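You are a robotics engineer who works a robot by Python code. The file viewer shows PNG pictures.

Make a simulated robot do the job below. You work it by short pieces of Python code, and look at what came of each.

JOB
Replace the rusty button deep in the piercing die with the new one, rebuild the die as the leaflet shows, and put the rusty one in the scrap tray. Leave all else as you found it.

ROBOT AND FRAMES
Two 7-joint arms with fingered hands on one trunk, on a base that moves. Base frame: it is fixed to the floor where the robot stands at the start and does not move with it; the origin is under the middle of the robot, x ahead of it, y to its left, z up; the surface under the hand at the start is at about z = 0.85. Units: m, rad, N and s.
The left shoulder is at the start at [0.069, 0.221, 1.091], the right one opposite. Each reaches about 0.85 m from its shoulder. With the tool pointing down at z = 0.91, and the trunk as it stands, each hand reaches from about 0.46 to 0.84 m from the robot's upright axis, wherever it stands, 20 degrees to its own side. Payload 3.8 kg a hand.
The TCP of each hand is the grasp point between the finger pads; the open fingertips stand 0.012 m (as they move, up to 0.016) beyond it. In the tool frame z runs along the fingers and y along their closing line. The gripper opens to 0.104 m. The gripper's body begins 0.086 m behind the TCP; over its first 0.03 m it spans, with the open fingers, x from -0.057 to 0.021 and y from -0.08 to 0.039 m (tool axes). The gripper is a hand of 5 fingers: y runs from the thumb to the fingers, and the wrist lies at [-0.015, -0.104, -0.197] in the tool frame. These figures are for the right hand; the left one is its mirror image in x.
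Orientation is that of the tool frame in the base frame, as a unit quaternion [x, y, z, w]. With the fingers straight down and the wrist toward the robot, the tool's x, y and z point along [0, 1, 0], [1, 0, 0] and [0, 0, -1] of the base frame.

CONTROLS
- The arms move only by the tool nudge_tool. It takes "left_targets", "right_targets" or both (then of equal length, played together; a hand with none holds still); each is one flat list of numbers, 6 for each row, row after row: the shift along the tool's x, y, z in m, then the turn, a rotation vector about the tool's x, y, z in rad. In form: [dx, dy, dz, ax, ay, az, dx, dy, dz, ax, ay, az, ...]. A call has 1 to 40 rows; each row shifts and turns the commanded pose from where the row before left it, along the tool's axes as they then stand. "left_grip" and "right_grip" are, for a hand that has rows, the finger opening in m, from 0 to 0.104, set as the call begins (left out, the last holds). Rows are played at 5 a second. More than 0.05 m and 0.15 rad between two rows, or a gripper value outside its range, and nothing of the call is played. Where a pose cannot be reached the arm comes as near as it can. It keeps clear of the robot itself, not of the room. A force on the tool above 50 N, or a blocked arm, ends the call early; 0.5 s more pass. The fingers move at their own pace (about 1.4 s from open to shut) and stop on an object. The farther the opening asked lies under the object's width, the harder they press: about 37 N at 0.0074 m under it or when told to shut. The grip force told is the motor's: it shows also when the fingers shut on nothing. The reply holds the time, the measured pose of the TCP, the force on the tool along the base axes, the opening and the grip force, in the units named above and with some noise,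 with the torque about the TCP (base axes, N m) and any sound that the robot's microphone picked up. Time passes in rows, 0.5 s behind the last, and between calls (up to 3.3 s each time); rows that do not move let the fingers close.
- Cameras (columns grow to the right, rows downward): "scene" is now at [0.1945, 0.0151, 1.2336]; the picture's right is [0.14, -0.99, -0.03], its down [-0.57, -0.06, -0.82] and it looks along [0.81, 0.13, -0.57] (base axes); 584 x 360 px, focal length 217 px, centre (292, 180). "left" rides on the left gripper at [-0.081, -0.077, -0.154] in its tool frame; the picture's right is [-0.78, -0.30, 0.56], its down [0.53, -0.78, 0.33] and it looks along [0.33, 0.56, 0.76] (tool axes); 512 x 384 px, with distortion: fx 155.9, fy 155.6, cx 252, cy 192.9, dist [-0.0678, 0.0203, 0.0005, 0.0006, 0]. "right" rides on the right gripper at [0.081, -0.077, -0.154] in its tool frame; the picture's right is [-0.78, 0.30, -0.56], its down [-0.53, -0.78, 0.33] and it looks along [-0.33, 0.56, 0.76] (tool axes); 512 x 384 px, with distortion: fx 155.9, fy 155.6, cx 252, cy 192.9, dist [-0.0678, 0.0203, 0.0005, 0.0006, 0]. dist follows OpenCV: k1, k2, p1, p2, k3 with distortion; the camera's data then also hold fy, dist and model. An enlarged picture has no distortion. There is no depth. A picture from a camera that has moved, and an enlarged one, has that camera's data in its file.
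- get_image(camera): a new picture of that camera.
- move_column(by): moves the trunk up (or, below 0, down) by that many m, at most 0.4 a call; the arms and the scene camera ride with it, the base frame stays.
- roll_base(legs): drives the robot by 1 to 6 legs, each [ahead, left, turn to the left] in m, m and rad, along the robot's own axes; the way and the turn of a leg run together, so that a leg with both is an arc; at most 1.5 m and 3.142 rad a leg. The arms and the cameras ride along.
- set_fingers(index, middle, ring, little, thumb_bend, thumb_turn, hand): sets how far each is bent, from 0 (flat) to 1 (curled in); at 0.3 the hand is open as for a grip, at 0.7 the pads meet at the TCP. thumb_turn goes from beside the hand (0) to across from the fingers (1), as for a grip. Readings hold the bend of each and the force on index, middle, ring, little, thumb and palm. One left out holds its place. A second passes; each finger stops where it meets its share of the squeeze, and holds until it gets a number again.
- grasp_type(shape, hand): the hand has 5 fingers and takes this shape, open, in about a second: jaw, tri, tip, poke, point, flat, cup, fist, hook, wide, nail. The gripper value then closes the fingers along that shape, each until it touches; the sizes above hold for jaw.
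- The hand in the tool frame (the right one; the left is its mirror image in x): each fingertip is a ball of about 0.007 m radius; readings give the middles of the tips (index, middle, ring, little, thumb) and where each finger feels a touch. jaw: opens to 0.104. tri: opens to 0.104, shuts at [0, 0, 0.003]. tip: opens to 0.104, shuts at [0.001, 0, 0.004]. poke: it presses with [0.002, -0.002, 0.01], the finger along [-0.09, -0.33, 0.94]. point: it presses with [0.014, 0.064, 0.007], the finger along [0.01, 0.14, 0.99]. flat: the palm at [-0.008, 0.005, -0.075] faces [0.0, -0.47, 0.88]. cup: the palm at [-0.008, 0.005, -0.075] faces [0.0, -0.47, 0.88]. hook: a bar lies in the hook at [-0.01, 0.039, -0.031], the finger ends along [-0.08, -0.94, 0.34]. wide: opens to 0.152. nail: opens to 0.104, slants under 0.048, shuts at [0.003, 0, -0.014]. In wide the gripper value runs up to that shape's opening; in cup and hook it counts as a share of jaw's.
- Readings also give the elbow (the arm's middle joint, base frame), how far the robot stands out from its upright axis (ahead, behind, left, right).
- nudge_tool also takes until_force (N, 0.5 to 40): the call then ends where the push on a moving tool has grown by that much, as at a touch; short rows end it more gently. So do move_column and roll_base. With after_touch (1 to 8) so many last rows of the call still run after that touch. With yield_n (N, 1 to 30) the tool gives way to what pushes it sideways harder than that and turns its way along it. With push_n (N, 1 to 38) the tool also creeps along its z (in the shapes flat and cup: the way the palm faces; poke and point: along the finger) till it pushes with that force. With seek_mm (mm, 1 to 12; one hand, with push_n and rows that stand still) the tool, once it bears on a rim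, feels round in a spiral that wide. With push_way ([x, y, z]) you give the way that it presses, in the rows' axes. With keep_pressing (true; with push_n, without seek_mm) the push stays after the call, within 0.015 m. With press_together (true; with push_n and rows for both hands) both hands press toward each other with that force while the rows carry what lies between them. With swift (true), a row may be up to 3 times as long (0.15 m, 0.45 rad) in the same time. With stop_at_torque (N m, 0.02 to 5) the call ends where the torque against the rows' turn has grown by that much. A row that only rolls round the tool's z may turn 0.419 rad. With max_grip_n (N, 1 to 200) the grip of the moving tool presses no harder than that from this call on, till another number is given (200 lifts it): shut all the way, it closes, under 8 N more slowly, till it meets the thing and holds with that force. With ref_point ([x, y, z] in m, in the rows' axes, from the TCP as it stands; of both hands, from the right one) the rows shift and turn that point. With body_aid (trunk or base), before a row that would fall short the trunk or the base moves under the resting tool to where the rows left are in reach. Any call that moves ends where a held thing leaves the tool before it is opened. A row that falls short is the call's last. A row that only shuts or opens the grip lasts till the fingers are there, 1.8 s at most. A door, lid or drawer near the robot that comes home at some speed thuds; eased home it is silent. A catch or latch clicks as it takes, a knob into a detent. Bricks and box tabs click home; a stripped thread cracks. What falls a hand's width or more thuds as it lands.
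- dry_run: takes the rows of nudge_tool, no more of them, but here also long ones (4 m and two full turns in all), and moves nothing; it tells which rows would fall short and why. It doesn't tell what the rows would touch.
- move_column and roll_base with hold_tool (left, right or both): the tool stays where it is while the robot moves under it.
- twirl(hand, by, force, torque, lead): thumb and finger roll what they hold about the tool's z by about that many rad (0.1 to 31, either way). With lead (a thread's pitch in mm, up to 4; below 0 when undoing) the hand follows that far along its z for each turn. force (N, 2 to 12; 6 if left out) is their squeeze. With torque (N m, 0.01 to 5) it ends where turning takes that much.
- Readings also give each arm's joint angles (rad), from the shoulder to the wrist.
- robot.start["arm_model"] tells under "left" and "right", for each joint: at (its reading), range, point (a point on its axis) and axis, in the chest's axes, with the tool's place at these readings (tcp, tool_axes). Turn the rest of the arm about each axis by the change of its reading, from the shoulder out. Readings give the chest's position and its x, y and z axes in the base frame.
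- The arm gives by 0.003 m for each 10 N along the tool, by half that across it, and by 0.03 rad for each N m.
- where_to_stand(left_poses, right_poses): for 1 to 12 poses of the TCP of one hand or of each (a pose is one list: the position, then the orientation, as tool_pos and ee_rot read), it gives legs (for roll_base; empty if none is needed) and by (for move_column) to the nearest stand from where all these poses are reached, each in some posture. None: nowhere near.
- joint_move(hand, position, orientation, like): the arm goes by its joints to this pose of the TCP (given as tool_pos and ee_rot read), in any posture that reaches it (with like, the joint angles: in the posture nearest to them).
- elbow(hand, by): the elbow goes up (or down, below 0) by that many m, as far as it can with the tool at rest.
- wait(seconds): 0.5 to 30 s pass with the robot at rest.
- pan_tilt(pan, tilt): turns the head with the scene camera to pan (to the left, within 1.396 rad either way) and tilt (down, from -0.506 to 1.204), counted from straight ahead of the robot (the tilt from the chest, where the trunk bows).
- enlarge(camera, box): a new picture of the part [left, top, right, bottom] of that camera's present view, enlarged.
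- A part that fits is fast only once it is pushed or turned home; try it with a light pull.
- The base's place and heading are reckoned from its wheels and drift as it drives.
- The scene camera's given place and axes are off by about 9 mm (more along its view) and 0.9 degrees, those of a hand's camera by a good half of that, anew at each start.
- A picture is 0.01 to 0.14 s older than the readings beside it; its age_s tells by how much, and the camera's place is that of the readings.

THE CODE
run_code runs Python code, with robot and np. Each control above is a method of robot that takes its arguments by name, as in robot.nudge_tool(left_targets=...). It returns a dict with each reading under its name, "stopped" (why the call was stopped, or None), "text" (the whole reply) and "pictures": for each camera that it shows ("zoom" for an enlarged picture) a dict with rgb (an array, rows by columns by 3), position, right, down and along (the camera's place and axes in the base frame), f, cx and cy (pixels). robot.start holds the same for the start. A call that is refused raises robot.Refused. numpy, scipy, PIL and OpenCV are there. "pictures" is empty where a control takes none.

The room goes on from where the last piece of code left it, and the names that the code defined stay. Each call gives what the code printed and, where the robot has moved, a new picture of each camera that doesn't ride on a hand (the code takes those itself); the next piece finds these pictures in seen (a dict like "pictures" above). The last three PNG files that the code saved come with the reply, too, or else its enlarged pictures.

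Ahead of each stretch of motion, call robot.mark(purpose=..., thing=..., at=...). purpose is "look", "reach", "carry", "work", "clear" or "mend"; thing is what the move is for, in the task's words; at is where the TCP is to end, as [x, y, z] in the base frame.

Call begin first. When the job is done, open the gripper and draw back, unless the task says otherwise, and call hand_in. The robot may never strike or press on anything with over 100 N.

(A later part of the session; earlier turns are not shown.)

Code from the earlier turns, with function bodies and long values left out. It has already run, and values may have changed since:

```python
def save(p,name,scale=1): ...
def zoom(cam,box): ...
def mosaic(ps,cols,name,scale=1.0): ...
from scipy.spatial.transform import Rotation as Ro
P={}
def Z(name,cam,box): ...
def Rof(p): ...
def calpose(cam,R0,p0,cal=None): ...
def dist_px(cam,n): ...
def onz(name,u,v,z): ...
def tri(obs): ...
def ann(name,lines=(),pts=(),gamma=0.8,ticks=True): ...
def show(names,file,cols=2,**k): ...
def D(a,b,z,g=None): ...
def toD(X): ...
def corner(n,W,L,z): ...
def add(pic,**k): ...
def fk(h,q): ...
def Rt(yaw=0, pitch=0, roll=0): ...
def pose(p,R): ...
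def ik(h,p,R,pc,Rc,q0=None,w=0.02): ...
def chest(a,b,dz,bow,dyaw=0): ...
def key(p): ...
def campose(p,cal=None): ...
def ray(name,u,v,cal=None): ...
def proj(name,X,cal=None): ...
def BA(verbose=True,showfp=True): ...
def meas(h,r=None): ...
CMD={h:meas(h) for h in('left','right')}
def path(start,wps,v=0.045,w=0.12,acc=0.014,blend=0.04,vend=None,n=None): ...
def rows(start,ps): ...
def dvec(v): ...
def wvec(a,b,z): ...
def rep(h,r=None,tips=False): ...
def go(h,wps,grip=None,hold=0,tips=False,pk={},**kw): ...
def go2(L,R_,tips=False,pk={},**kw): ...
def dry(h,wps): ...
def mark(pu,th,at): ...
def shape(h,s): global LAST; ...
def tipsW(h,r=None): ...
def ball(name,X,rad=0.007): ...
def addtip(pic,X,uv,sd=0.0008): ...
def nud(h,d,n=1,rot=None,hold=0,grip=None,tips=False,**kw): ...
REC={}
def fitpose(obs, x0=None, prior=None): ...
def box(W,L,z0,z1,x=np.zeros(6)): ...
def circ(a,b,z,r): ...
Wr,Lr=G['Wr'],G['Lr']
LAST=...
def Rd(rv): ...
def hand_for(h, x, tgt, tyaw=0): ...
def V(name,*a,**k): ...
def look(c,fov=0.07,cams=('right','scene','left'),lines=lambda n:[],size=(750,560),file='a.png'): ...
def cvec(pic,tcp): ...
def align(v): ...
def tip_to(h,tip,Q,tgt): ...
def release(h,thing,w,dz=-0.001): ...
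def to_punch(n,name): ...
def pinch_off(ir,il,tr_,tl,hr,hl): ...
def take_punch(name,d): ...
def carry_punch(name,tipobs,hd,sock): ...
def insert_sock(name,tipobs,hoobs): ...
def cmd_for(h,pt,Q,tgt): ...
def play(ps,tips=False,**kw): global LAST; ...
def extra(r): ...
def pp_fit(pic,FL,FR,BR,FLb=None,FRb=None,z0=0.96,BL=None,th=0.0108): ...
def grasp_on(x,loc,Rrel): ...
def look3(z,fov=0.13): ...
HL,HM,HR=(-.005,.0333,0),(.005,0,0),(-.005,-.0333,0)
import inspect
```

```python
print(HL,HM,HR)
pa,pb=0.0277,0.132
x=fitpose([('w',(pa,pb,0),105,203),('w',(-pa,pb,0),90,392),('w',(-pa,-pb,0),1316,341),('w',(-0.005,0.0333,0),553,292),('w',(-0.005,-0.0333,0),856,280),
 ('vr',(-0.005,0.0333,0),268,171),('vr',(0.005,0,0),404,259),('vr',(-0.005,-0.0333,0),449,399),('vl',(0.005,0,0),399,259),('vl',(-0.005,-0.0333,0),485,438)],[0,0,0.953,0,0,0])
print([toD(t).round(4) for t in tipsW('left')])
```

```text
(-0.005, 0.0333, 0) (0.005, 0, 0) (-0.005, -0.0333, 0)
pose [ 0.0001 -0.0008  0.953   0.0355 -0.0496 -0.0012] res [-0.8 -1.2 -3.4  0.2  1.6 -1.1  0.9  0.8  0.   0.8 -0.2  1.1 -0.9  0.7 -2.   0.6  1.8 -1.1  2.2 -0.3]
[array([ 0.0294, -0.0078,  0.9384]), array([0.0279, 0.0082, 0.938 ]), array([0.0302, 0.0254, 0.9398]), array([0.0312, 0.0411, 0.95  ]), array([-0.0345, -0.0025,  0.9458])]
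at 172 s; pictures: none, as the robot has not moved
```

```python
def plate_lines(x,pa,pb,t):
    c=[(pa,pb),(-pa,pb),(-pa,-pb),(pa,-pb),(pa,pb)]
    Wd=lambda l: D(*(Ro.from_rotvec(x[3:]).apply(l)+x[:3]))
    return [np.array([Wd((u,v,z)) for u,v in c]) for z in (0,-t)]
T=tipsW('left')
look(D(-0.02,0,0.946),0.07,lines=lambda n: plate_lines(x,pa,pb,0.0108)+[ball(n,t,0.007) for t in T])
```

```text
at 172 s; pictures: a.png
```

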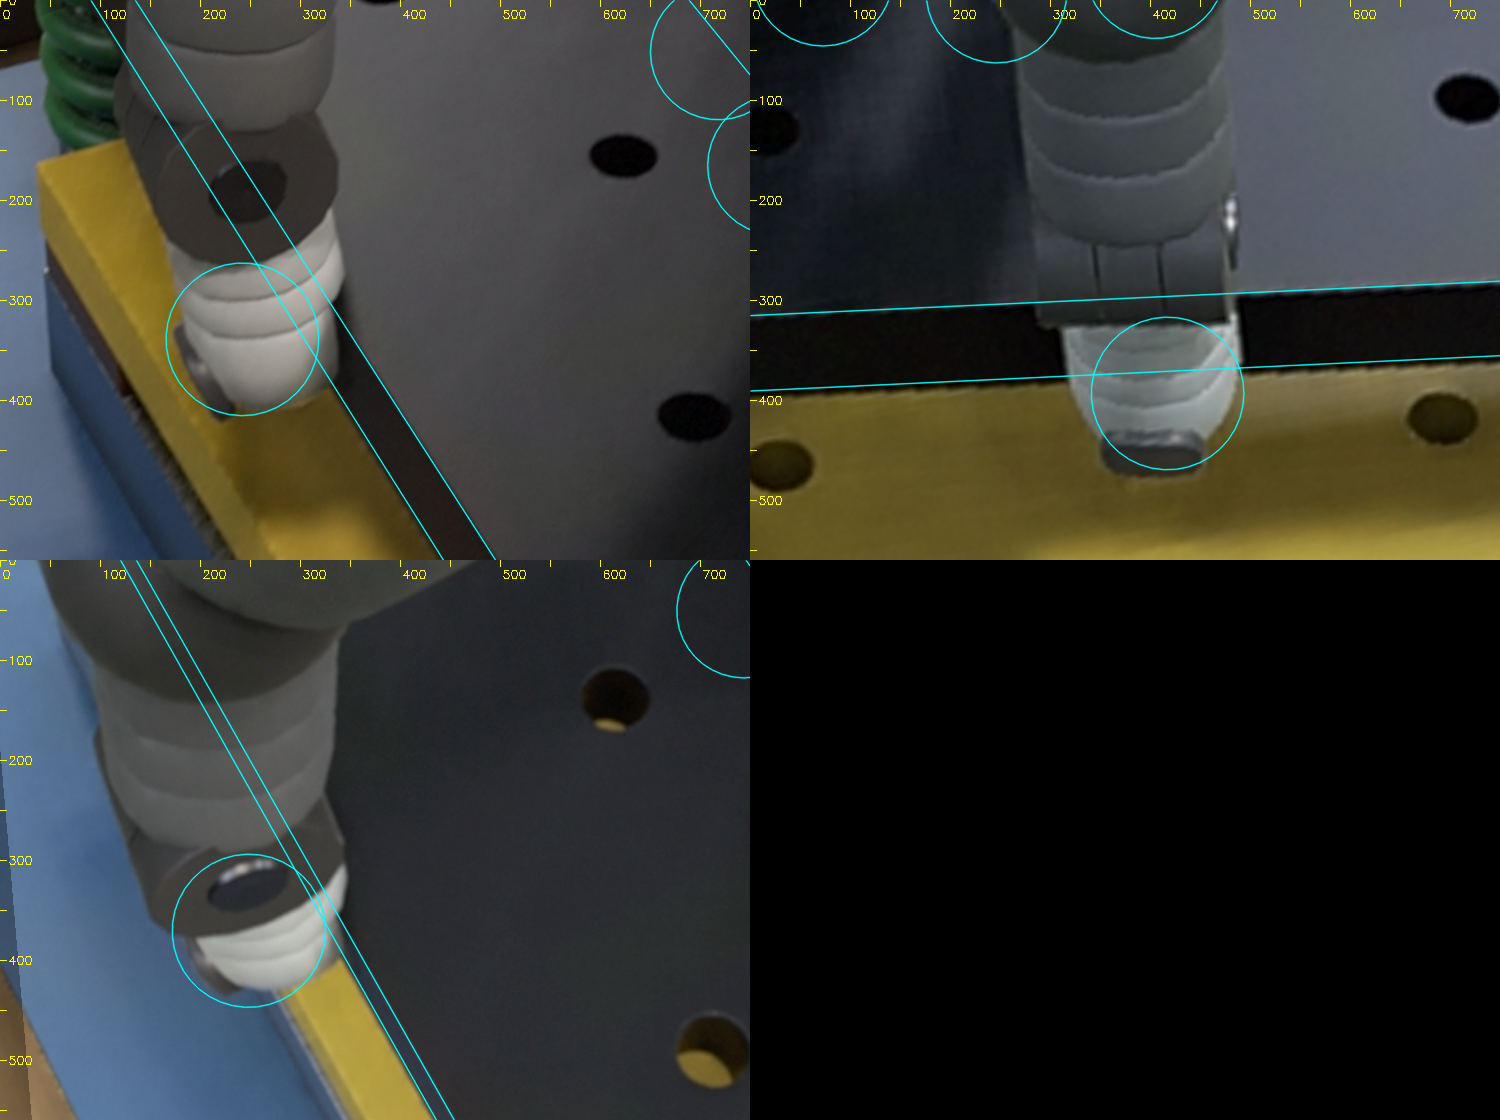

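```python
look3(0.95)
p,R=meas('left')
for n,o in dict(thIP=[('vr',200,285),('vl',218,392)],ixDIP=[('vr',627,240),('vl',598,212)],ixPIP=[('vr',672,123),('vl',663,97)]).items():
    X,e=tri(o); print(n,toD(X),((X-p)@R).round(4),e)
V('vr2','right',D(0,0,0.97),0.14,(1400,1050),maxtiles=5); show(['vr2'],'b.png',1,gamma=.6)
print(toD(campose(P['vr2'])[1]))
```

```text
thIP [-0.0357 -0.0074  0.9678] [-0.0077 -0.0427 -0.0179] [0.0002 0.0002]
ixDIP [ 0.0388 -0.0165  0.955 ] [-0.0149  0.0329 -0.0119] [0.0018 0.0018]
ixPIP [ 0.0489 -0.0144  0.9756] [-0.0147  0.0408 -0.0336] [0.0004 0.0004]
[-0.1309 -0.2475  1.1767]
at 172 s; pictures: a.png, b.png
```

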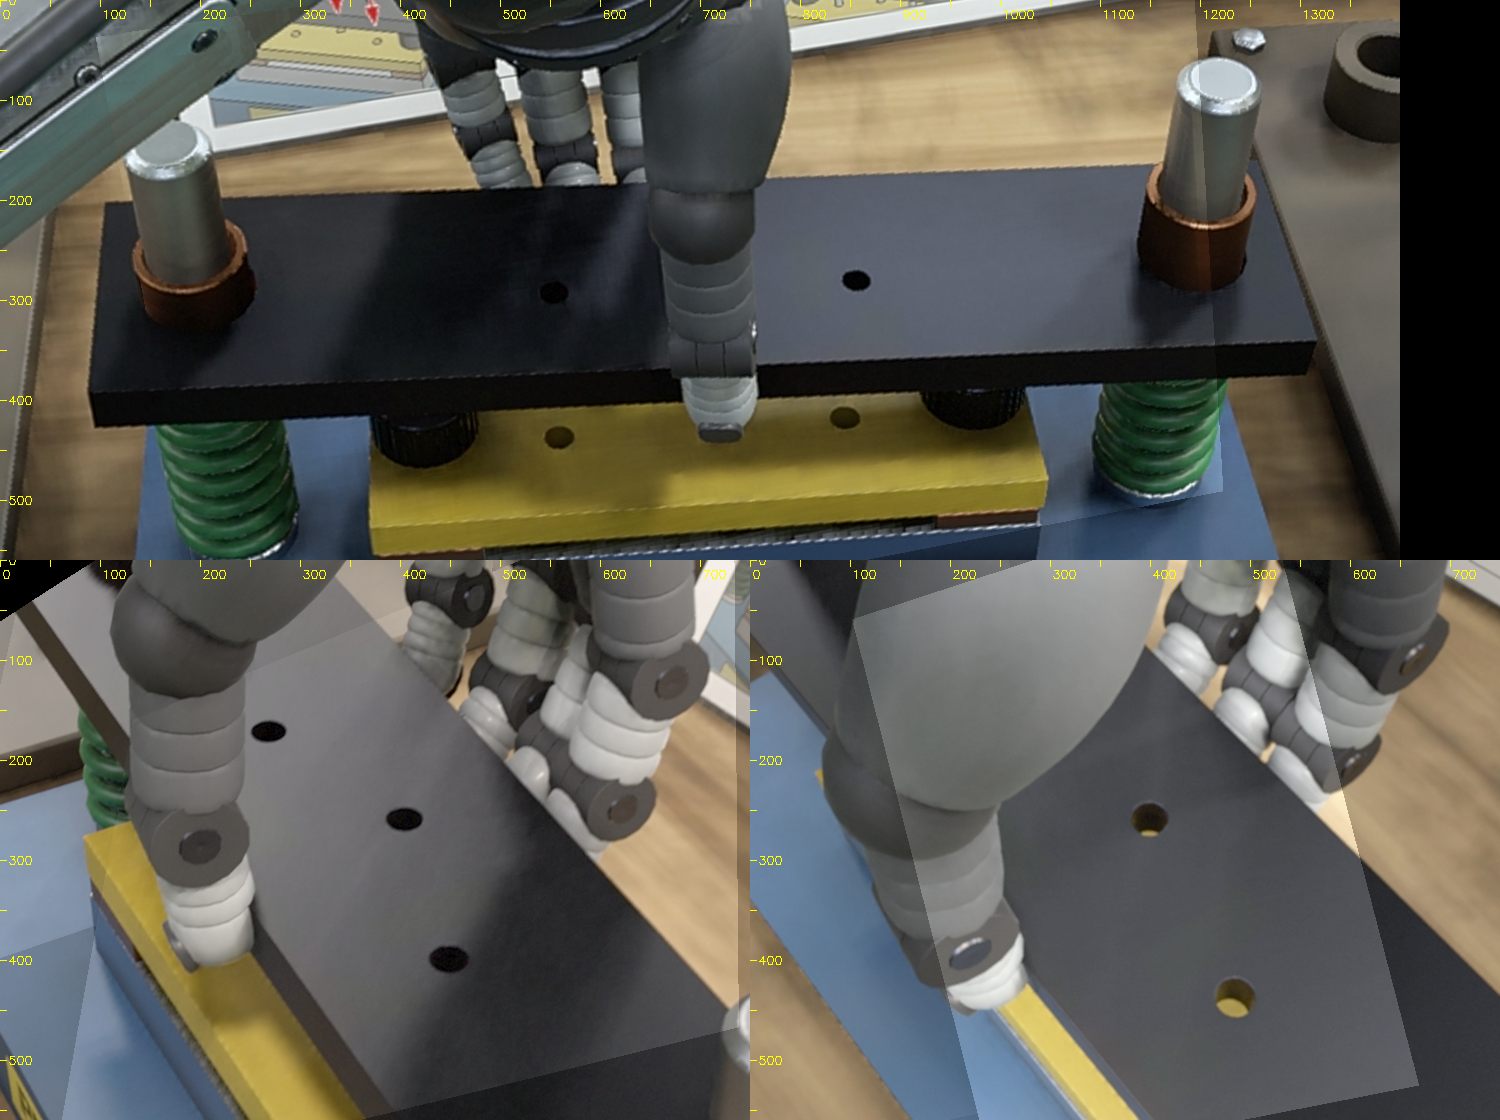

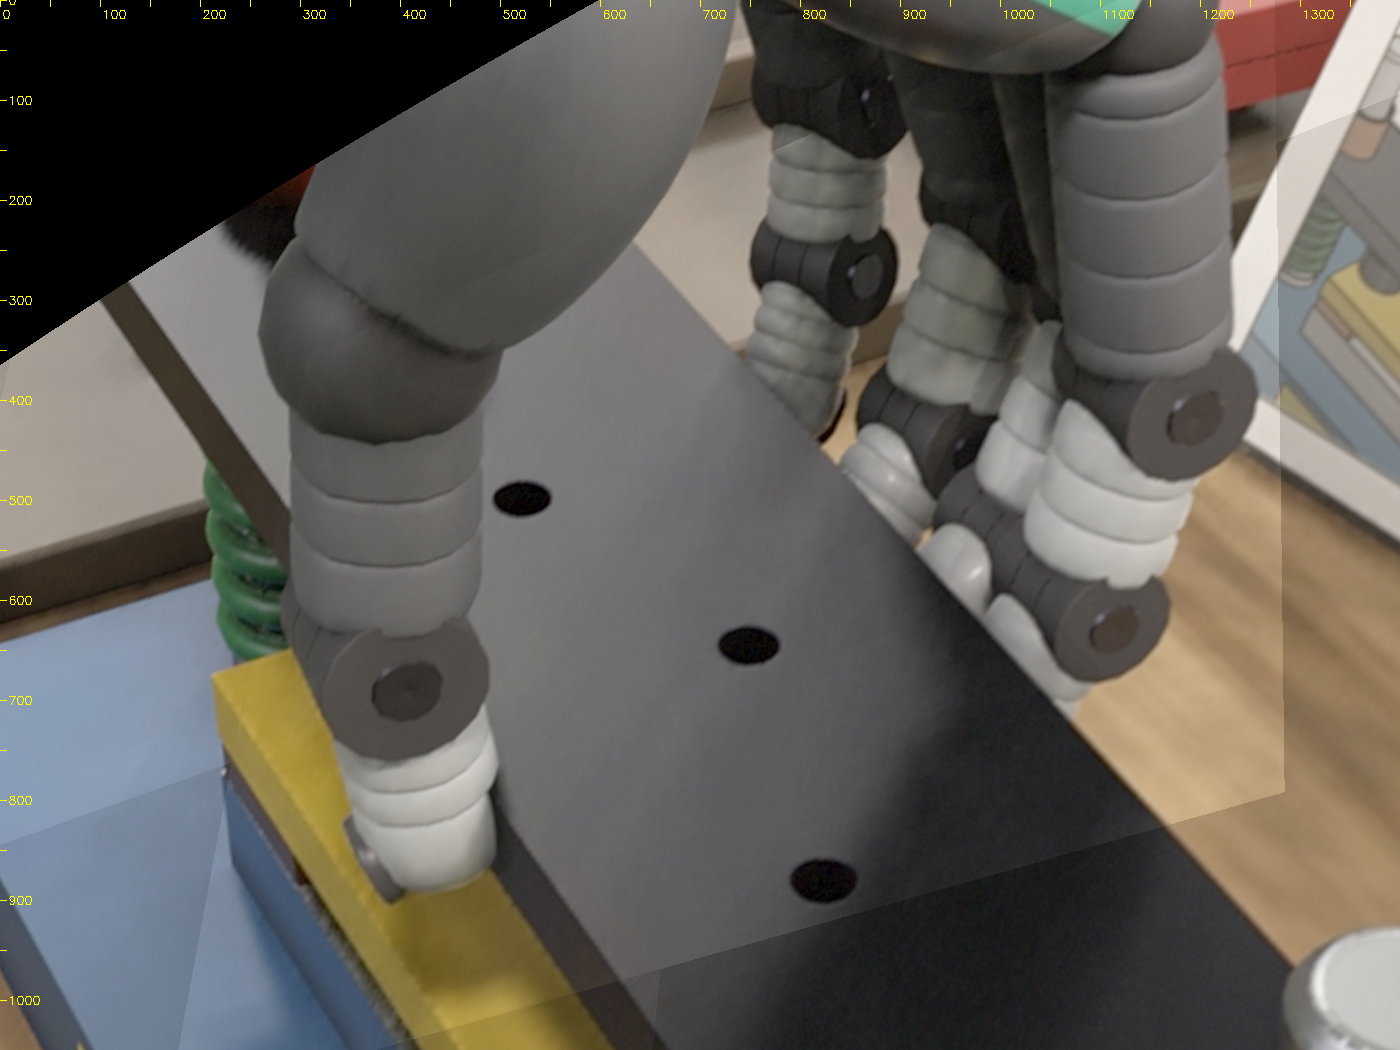

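```python
mark('mend','firmer grip on the punch plate, levelled',CMD['left'][0])
p,R=CMD['left']
ps=[(p,R)]*3+[(p+wvec(0,0,0.0005*k),Rd((-0.008*k,0.015*k,0.003*k))@R) for k in (1,2,3)]
ps+=[ps[-1]]*2
play({'left':ps},tips=True,left_grip=0.0,max_grip_n=28)
look3(0.95)
```

```text
left t 173.5 D [ 0.0047 -0.0024  0.9454] rot [-0.12   0.148 -0.001] cmd-err [-0.  -0.5 -2.5] F [ -3.4   2.  -13.7] T [ 0.04 -0.07 -0.15] w 0.0371 gf 27.8 [15.3, 6.1, 3.3, 3.8, 29.8, 0.0] stop: None
   tips [[-0.0064, 0.0237, 0.004], [0.0119, 0.0213, 0.0041], [0.0268, 0.0239, 0.0012], [0.0429, 0.0247, -0.0118], [-0.0005, -0.0375, 0.0033]] bend [0.57, 0.59, 0.58, 0.58, 0.55, 1.0] q [1.091, 0.234, -0.965, 1.52, 0.599, -1.552, 0.974] elbow [-0.2601  0.2876  1.0566]
   > left_mean force: [-1.99, 2.13, -13.9]
   > left_touch: [[-0.0055, 0.0222, -0.0003], [0.0105, 0.0222, -0.0015], [0.0268, 0.0219, -0.0051], [0.0426, 0.0207, -0.0101], [0.0008, -0.0348, 0.0002]]
   > right_mean force: [-0.05, -0.11, -0.33]
at 174 s; pictures: scene, a.png
```

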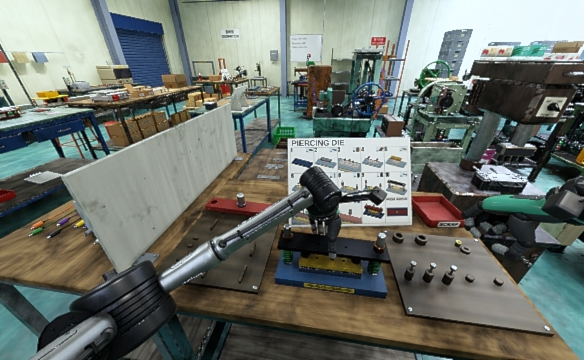

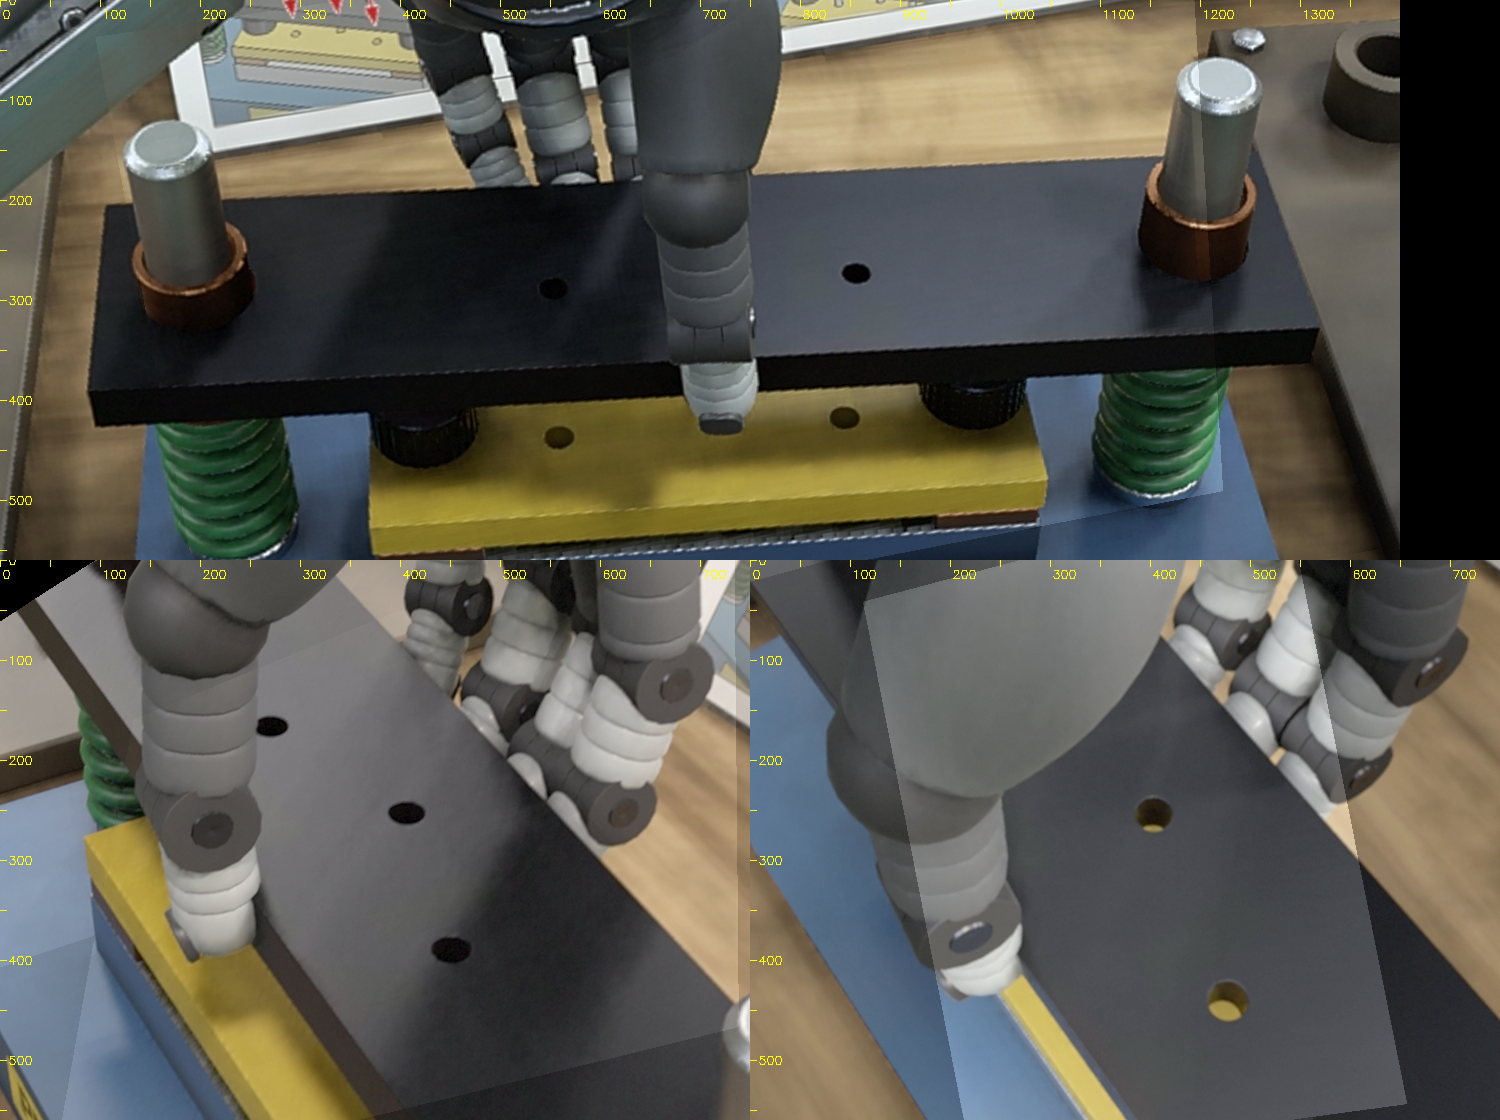

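```python
x=fitpose([('w',(pa,pb,0),105,206),('w',(-pa,pb,0),89,391),('w',(-pa,-pb,0),1319,327),('w',HL,553,288),('w',HR,856,273),
 ('vr',HL,270,166),('vr',HM,406,253),('vr',HR,451,390),('vl',HM,403,254),('vl',HR,477,441)],[0,0,0.953,0,0,0])
print([toD(t).round(4) for t in tipsW('left')])
p,R=meas('left'); print([toD(np.array(t)@R.T+p).round(4) for t in LAST['left_touch']])
```

```text
pose [ 0.0006 -0.0007  0.9542  0.0206 -0.028  -0.0001] res [-0.6 -1.3 -2.7  0.2  0.8 -1.   0.1  0.5 -0.4  0.2 -0.1  1.2 -0.4  0.3 -1.1 -0.2  1.   0.7  1.5  0.4]
[array([ 0.0276, -0.0094,  0.9388]), array([0.0251, 0.0088, 0.9368]), array([0.0279, 0.0239, 0.9375]), array([0.0305, 0.0414, 0.9482]), array([-0.0329, -0.0029,  0.9477])]
[array([ 0.0267, -0.008 ,  0.9431]), array([0.0268, 0.008 , 0.9424]), array([0.0269, 0.0246, 0.944 ]), array([0.0263, 0.0409, 0.9472]), array([-0.0298, -0.0012,  0.9502])]
at 174 s; pictures: none, as the robot has not moved
```

```python
mark('carry','punch plate up off the bushes',CMD['left'][0]+[0,0,0.014])
nud('left',(-0.0003,0.0005,0.014),4,rot=(-0.012,0.012,-0.004),until_force=4,tips=True)
look3(0.965)
```

```text
left t 175.0 D [ 0.005  -0.0003  0.9607] rot [-0.131  0.156 -0.008] cmd-err [ 0.5  1.1 -1.2] F [ -4.6   2.7 -12.6] T [-0.01 -0.06 -0.1 ] w 0.0368 gf 28.0 [14.8, 5.0, 3.2, 3.4, 29.9, 0.0] stop: stopped in row 4 (left hand): the force on the tool changed by as much as was asked; the commanded pose now lies on the row's line, as far along as the tool got
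   tips [[-0.0064, 0.0237, 0.004], [0.0098, 0.0212, 0.0024], [0.0271, 0.0215, 0.0], [0.0429, 0.0247, -0.0118], [-0.0005, -0.0375, 0.0033]] bend [0.57, 0.6, 0.59, 0.58, 0.55, 1.0] q [1.11, 0.229, -0.942, 1.522, 0.621, -1.578, 0.962] elbow [-0.2608  0.2875  1.0585]
   > left_touch: [[-0.0071, 0.0221, 0.0002], [0.0101, 0.0209, -0.0026], [0.0265, 0.021, -0.006], [0.0434, 0.0206, -0.011], [0.0, -0.0353, 0.0]]
at 175 s; pictures: scene, a.png
```

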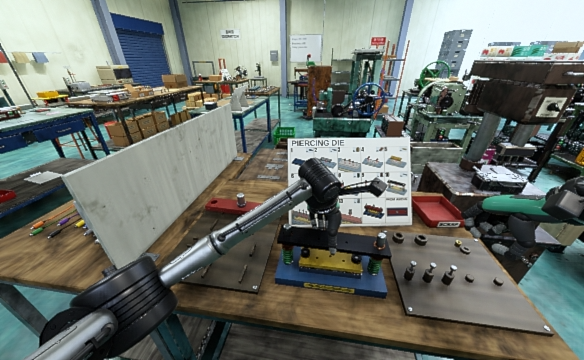

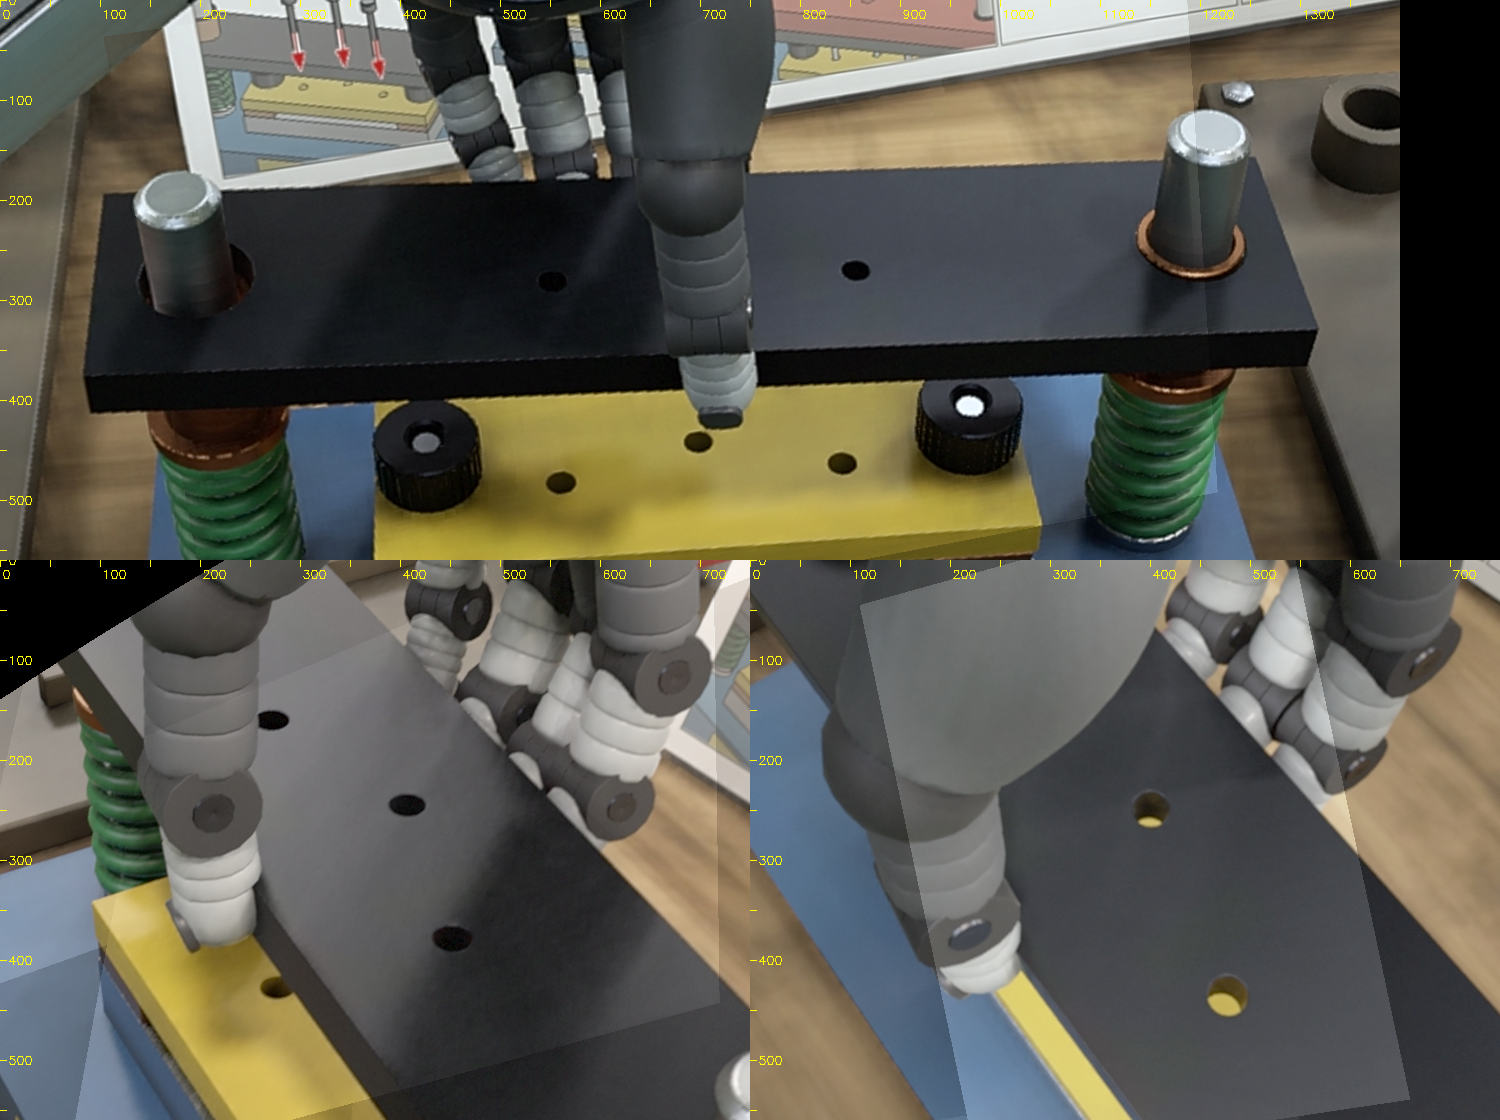

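```python
x=fitpose([('w',(pa,pb,0),104,193),('w',(-pa,pb,0),84,376),('w',(-pa,-pb,0),1317,329),('w',(pa,-pb,0),1255,157),('w',HL,552,281),('w',HR,855,270),
 ('vr',HL,272,160),('vr',HM,407,245),('vr',HR,452,378),('vl',HM,401,249),('vl',HR,477,436)],[0,0,0.97,0,0,0])
print([toD(t).round(4) for t in tipsW('left')]); print(LAST['text'][:1500])
```

```text
pose [ 0.0008 -0.0003  0.9704  0.0341 -0.0267 -0.0056] res [-1.9 -0.4 -3.4 -0.9  0.8 -0.7  1.4 -1.  -1.2 -0.1 -1.2  0.2 -1.4  1.5 -1.2  0.8 -2.2  0.9  2.7  0.   3.3  1.3]
[array([ 0.0278, -0.0076,  0.954 ]), array([0.0255, 0.0087, 0.9538]), array([0.0262, 0.0262, 0.9538]), array([0.0311, 0.0433, 0.9628]), array([-0.0326, -0.0005,  0.9633])]
time_s: 175.0
left_tool_pos: [0.6918, 0.0996, 0.9607]
left_ee_rot: [0.804, 0.586, -0.099, -0.024]
left_force: [-3.6, 4.0, -12.6]
left_wrist_torque: [-0.03, -0.05, -0.1]
left_width: 0.0368
left_gripper_force: 28.0
left_shape: jaw
left_bend: [0.57, 0.6, 0.59, 0.58, 0.55, 1.0]
left_finger forces: [14.8, 5.0, 3.2, 3.4, 29.9, 0.0]
left_fingertips: [[-0.0064, 0.0237, 0.004], [0.0098, 0.0212, 0.0024], [0.0271, 0.0215, 0.0], [0.0429, 0.0247, -0.0118], [-0.0005, -0.0375, 0.0033]]
left_touch: [[-0.0071, 0.0221, 0.0002], [0.0101, 0.0209, -0.0026], [0.0265, 0.021, -0.006], [0.0434, 0.0206, -0.011], [0.0, -0.0353, 0.0]]
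left_joint angles: [1.11, 0.229, -0.942, 1.522, 0.621, -1.578, 0.962]
left_elbow: [0.5239, 0.4535, 1.0585]
right_tool_pos: [0.5629, -0.164, 1.03]
right_ee_rot: [0.671, 0.741, -0.002, -0.002]
right_force: [0.1, 0.1, 0.2]
right_wrist_torque: [-0.01, -0.01, -0.02]
right_width: 0.0238
right_gripper_force: 0.1
right_shape: nail
right_bend: [0.71, 0.93, 0.95, 0.96, 0.5, 1.0]
right_finger forces: [0.0, 0.0, 0.0, 0.0, 0.0, 0.0]
right_fingertips: [[0.003, 0.0205, -0.0128], [-0.0088, -0.0045, -0.0468], [-0.0254, -0.0085, -0.0557], [-0.0365, -0.0081, -0.0613], [0.003, -0.0191, -0.0155]]
right_joint angles: [0.887, 1.257, -0.592, 1.894, 1.365, -1.215, 0.108]
right_elbow: [0.1434, -0.2213, 1.1386]
left joints allow a turn about the tool's z of: [1.92, -1.396]
trunk travel left (down, up): [-0.272, 0.184]
robot x, y, heading: [0.1724, 0.2871, -0.301]
stands out: [0.618, 0.381, 0.339, 0.
at 175 s; pictures: none, as the robot has not moved
```

```python
mark('carry','punch plate up off the bushes',CMD['left'][0]+[0,0,0.02])
p,R=CMD['left']
ps=[(p+wvec(-0.0012*min(1,k/2),0.0003*min(1,k/2),z),Rd((-0.028*min(1,k/2),0.008*min(1,k/2),0))@R) for k,z in enumerate([0.002,0.006,0.011,0.016,0.02],1)]
play({'left':ps},tips=True,until_force=6)
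look3(0.985)
```

```text
left t 177.1 D [ 0.0023 -0.0007  0.9792] rot [-0.163  0.167 -0.006] cmd-err [-1.5 -0.7 -1.5] F [ -0.6   0.3 -13.4] T [-0.02 -0.07 -0.05] w 0.0366 gf 28.1 [16.8, 4.7, 2.5, 3.6, 27.6, 0.0] stop: None
   tips [[-0.0049, 0.0239, 0.0039], [0.0109, 0.0209, 0.0029], [0.0271, 0.0215, 0.0], [0.0423, 0.0245, -0.013], [-0.0006, -0.0369, 0.0029]] bend [0.56, 0.6, 0.59, 0.59, 0.55, 0.99] q [1.119, 0.234, -0.908, 1.543, 0.654, -1.602, 0.963] elbow [-0.2564  0.2881  1.061 ]
   > left_touch: [[-0.0058, 0.0241, -0.0002], [0.01, 0.0231, -0.0044], [0.0264, 0.0221, -0.0073], [0.0414, 0.0212, -0.0114], [-0.0017, -0.0337, -0.0009]]
at 177 s; pictures: scene, a.png
```

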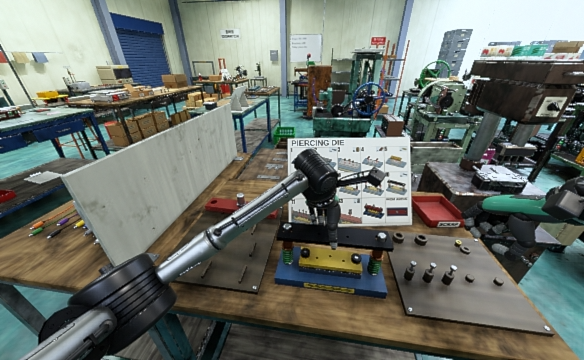

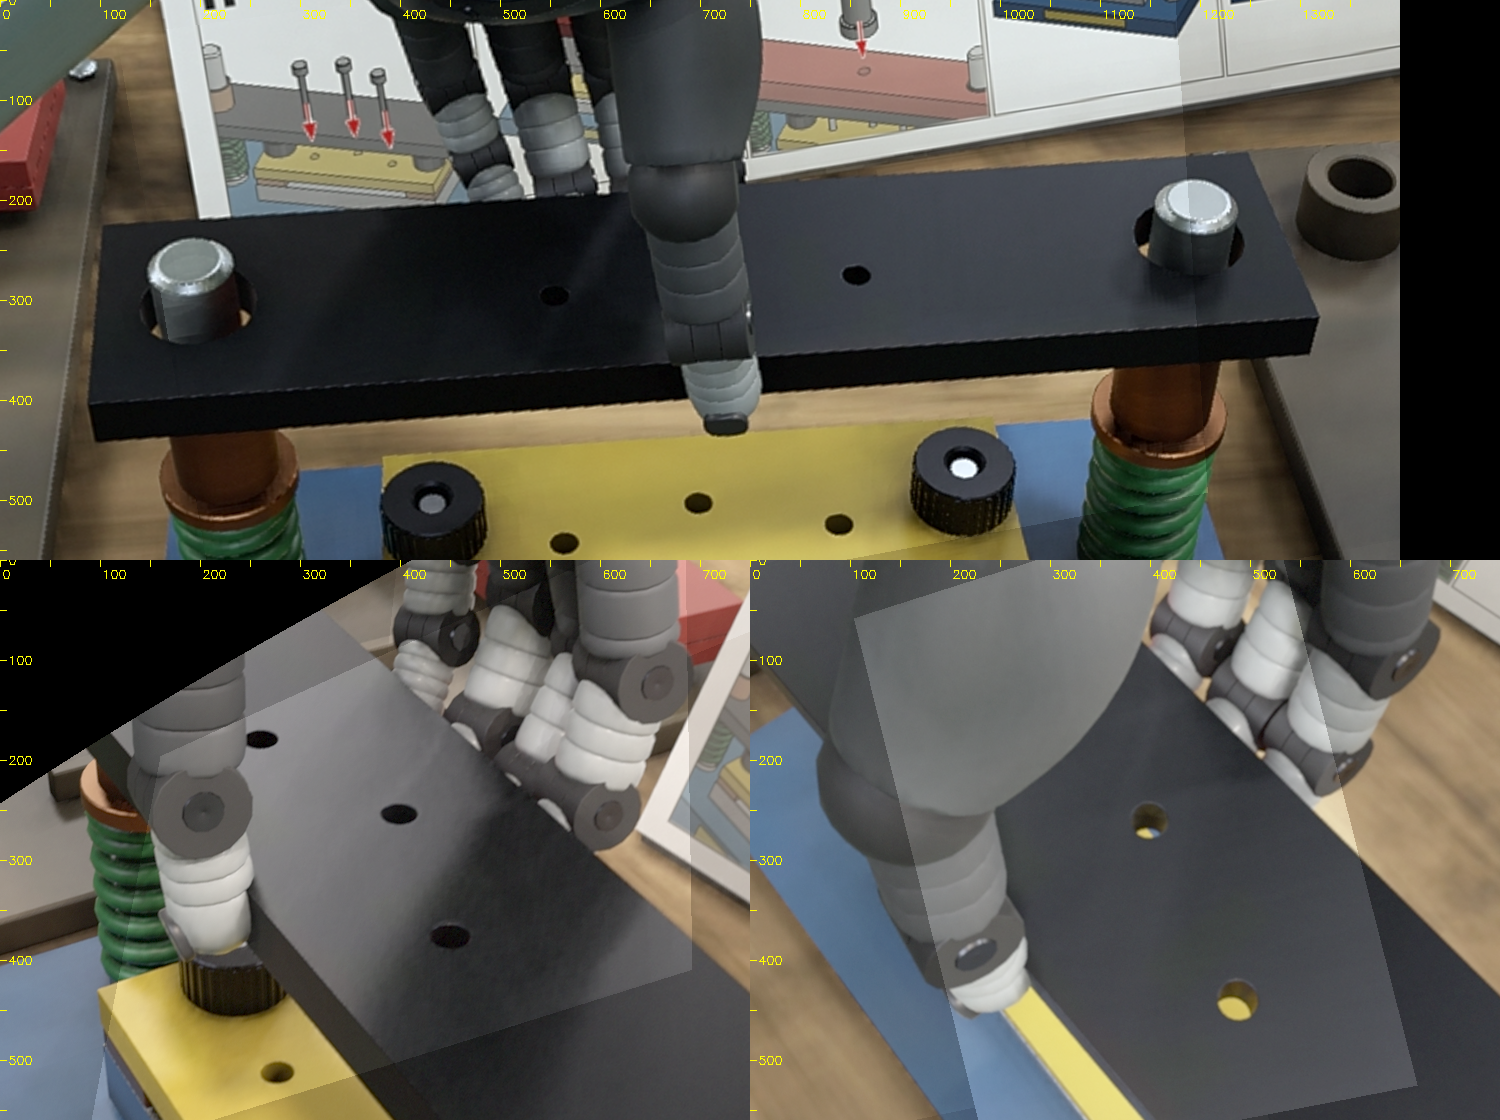

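```python
x=fitpose([('w',(pa,pb,0),102,225),('w',(-pa,pb,0),88,404),('w',(-pa,-pb,0),1319,317),('w',(pa,-pb,0),1249,153),('w',HL,554,296),('w',HR,856,275),
 ('vr',HL,261,179),('vr',HM,399,254),('vr',HR,450,376),('vl',HM,399,260),('vl',HR,487,440)],[0,0,0.985,0,0,0])
print([toD(t).round(4) for t in tipsW('left')])
REC['pp_hold']=(meas('left'),x)
```

```text
pose [-0.0006 -0.0007  0.9888  0.0187 -0.0185  0.0286] res [-1.3 -1.3 -2.6 -1.6  1.8 -1.7  0.4 -2.1 -0.1 -1.3  0.1 -0.7 -0.8  2.3 -0.   2.3 -0.   3.2 -2.  -1.9 -0.2  0.4]
[array([ 0.0252, -0.0066,  0.9723]), array([0.0223, 0.0092, 0.9712]), array([0.0233, 0.0256, 0.9713]), array([0.0283, 0.0427, 0.9809]), array([-0.0346, -0.001 ,  0.9826])]
at 177 s; pictures: none, as the robot has not moved
```

```python
p,R=CMD['left']
mark('carry','punch plate up off the pillars',p+[0,0,0.036])
go('left',[(p+wvec(0.0004,0.0003,0.012),Rd((-0.012,0.005,-0.015))@R),(p+wvec(0.0004,0.0003,0.037),Rd((-0.015,0.008,-0.028))@R)],pk=dict(v=0.012,acc=0.004,blend=0.005),tips=True)
V('w','scene',D(0,0,1.02),0.31,(1400,560),maxtiles=5); V('vs','scene',D(0.13,0.31,0.87),0.3,maxtiles=4); V('vl','left',D(0,0,1.02),0.13)
mosaic([ann('w'),np.hstack([ann('vs',gamma=.6),ann('vl',gamma=.6)])],1,'a.png')
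```

```text
left t 178.6 D [ 0.0047 -0.0007  1.0154] rot [-0.176  0.174 -0.029] cmd-err [ 0.5 -1.  -2.3] F [ -0.6   0.2 -12.9] T [ 0.    0.   -0.02] w 0.0363 gf 28.3 [16.8, 4.7, 2.6, 3.6, 27.1, 0.0] stop: None
   tips [[-0.0049, 0.0239, 0.0039], [0.0109, 0.0209, 0.0029], [0.0271, 0.0215, 0.0], [0.0423, 0.0245, -0.013], [-0.0006, -0.0369, 0.0029]] bend [0.56, 0.6, 0.59, 0.59, 0.55, 0.99] q [1.175, 0.218, -0.86, 1.532, 0.705, -1.655, 0.93] elbow [-0.2473  0.2856  1.0782]
   > left_touch: [[-0.0065, 0.0242, -0.0011], [0.0101, 0.0229, -0.0038], [0.0268, 0.0223, -0.0069], [0.0412, 0.0205, -0.0114], [-0.0008, -0.0326, 0.0002]]
at 179 s; pictures: scene, a.png
```

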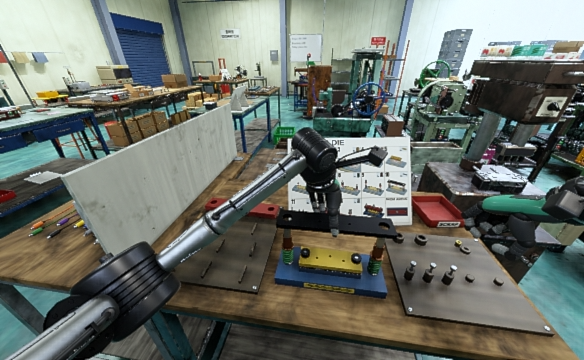

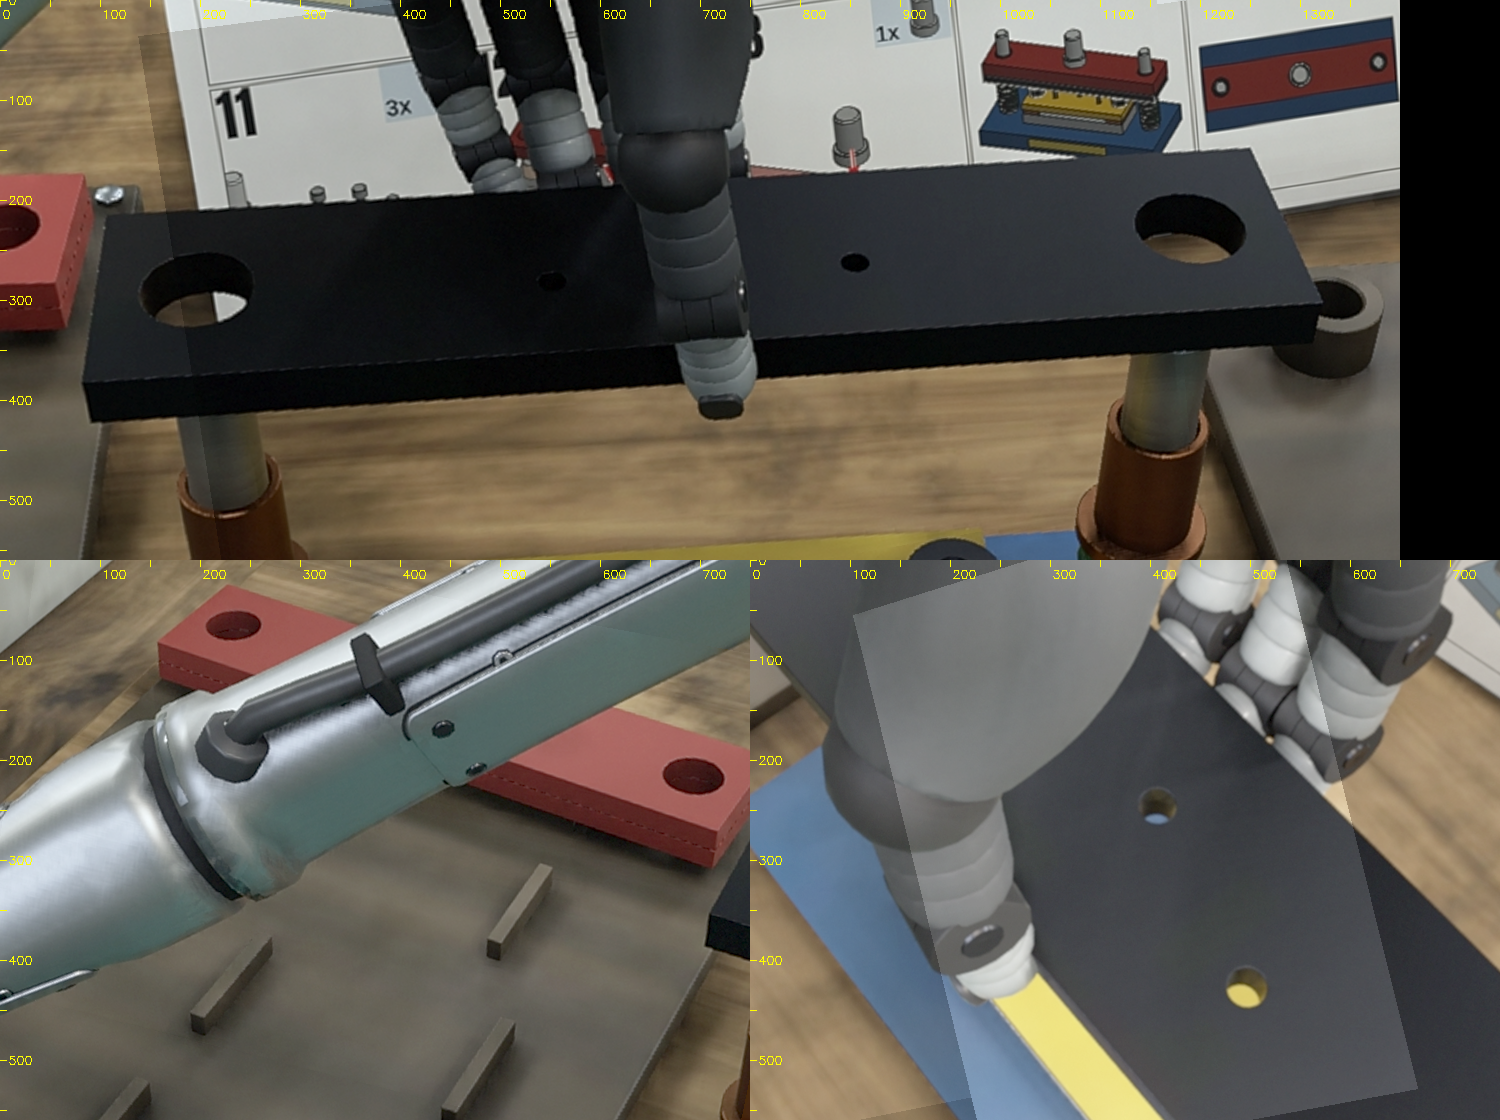

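```python
x=fitpose([('w',(pa,pb,0),106,214),('w',(-pa,pb,0),82,382),('w',(-pa,-pb,0),1322,302),('w',(pa,-pb,0),1250,148),('w',HL,552,281),('w',HR,855,262),
 ('w',(0,0.11,0),196,290),('w',(0,-0.11,0),1190,229),('vl',HM,407,245),('vl',HR,496,427)],[0,0,1.025,0,0,0],prior=[.003,.003,.01,.2,.2,.2])
REC['pp_hold']=(meas('left'),x)
for u,v in [(494,386),(545,305),(198,458),(265,378),(717,268),(160,84)]: print(toD(onz('vs',u,v,0.870)),toD(onz('vs',u,v,0.889)))
pT,RT=hand_for('left',x,(0.119,0.313,0.881+0.016)); print(toD(pT),dvec(Ro.from_matrix(RT@Rt().T).as_rotvec()))
p,R=CMD['left']
wps=[(p+wvec(0.01,0.2,0.004),RT),(pT+wvec(-0.02,0,0.105),RT),(pT+wvec(-0.003,0,0.03),RT),(pT,RT)]
dry('left',wps)
```

```text
pose [ 0.0019 -0.0004  1.0248  0.0012 -0.0166  0.0078] res [-0.1  0.7 -1.  -0.3 -0.8  0.1  0.5 -0.6 -0.9  0.5 -1.5  0.8  0.8 -1.6 -1.3 -1.4  0.3  1.3  0.7  2. ]
[0.0944 0.2414 0.87  ] [0.0749 0.2333 0.889 ]
[0.1468 0.2434 0.87  ] [0.1253 0.2352 0.889 ]
[0.0106 0.3197 0.87  ] [-0.0056  0.3085  0.889 ]
[0.0589 0.3198 0.87  ] [0.0408 0.3086 0.889 ]
[0.2002 0.1911 0.87  ] [0.1765 0.185  0.889 ]
[0.2117 0.4631 0.87  ] [0.1876 0.4463 0.889 ]
[0.1216 0.3126 0.8875] [-0.1765  0.1913 -0.0358]
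every row is in reach
left fingertips at the last pose, as now bent (base frame): [[0.913, 0.35, 0.877], [0.915, 0.366, 0.876], [0.921, 0.381, 0.876], [0.932, 0.396, 0.885], [0.857, 0.375, 0.889]]
at 179 s; pictures: scene
```

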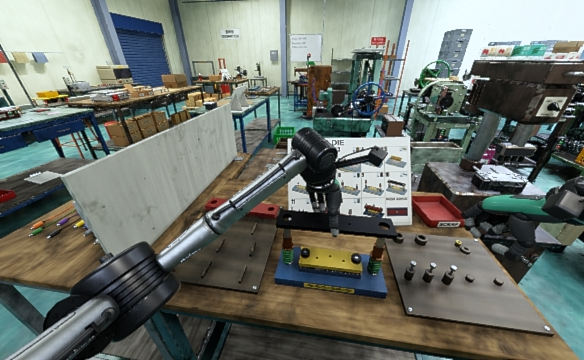

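```python
def hand_cmd(h,x,tgt,trot=(0,0,0)):
    p,R=meas(h); Q=Rd(trot)@Rd(x[3:]).T
    pn=D(*tgt)+Q@(p-D(*x[:3])); return CMD[h][0]+(pn-p),Q@CMD[h][1]
pT,RT=hand_cmd('left',x,(0.118,0.313,0.881+0.016),(0,-0.03,0))
p,R=CMD['left']
mark('carry','punch plate to its rest',pT)
go('left',[(p+wvec(0.01,0.22,0.004),RT),(pT+wvec(-0.02,0,0.11),RT),(pT+wvec(-0.003,0,0.03),RT),(pT,RT)],pk=dict(v=0.03,acc=0.006,vend=0.005,blend=0.05),tips=True)
V('w','scene',D(0.12,0.313,0.89),0.33,(1400,700),maxtiles=5); V('vl','left',D(0.125,0.313,0.885),0.13); V('vr','right',D(0.125,0.313,0.885),0.2,maxtiles=2)
mosaic([ann('w'),np.hstack([ann('vr',gamma=.6),ann('vl',gamma=.6)])],1,'a.png')
```

```text
left t 183.5 D [0.1161 0.3135 0.8872] rot [-0.179  0.166 -0.038] cmd-err [-4.3 -0.1 -2.7] F [ -0.7   0.6 -12.6] T [-0.03 -0.01  0.  ] w 0.0351 gf 27.9 [15.7, 3.2, 3.3, 4.2, 26.3, 0.1] stop: None
   tips [[-0.0049, 0.0239, 0.0039], [0.0112, 0.0201, 0.0035], [0.0277, 0.0218, 0.0011], [0.0425, 0.0266, -0.0118], [0.0001, -0.036, 0.0033]] bend [0.56, 0.6, 0.59, 0.58, 0.55, 1.0] q [1.077, 0.524, -0.607, 0.916, 0.927, -1.204, 0.091] elbow [-0.2804  0.376   1.0713]
   > left_touch: [[-0.0056, 0.0246, -0.0027], [0.0112, 0.0235, -0.0049], [0.028, 0.0234, -0.0076], [0.0426, 0.0217, -0.0117], [0.0004, -0.0329, 0.0001]]
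at 184 s; pictures: scene, a.png
```

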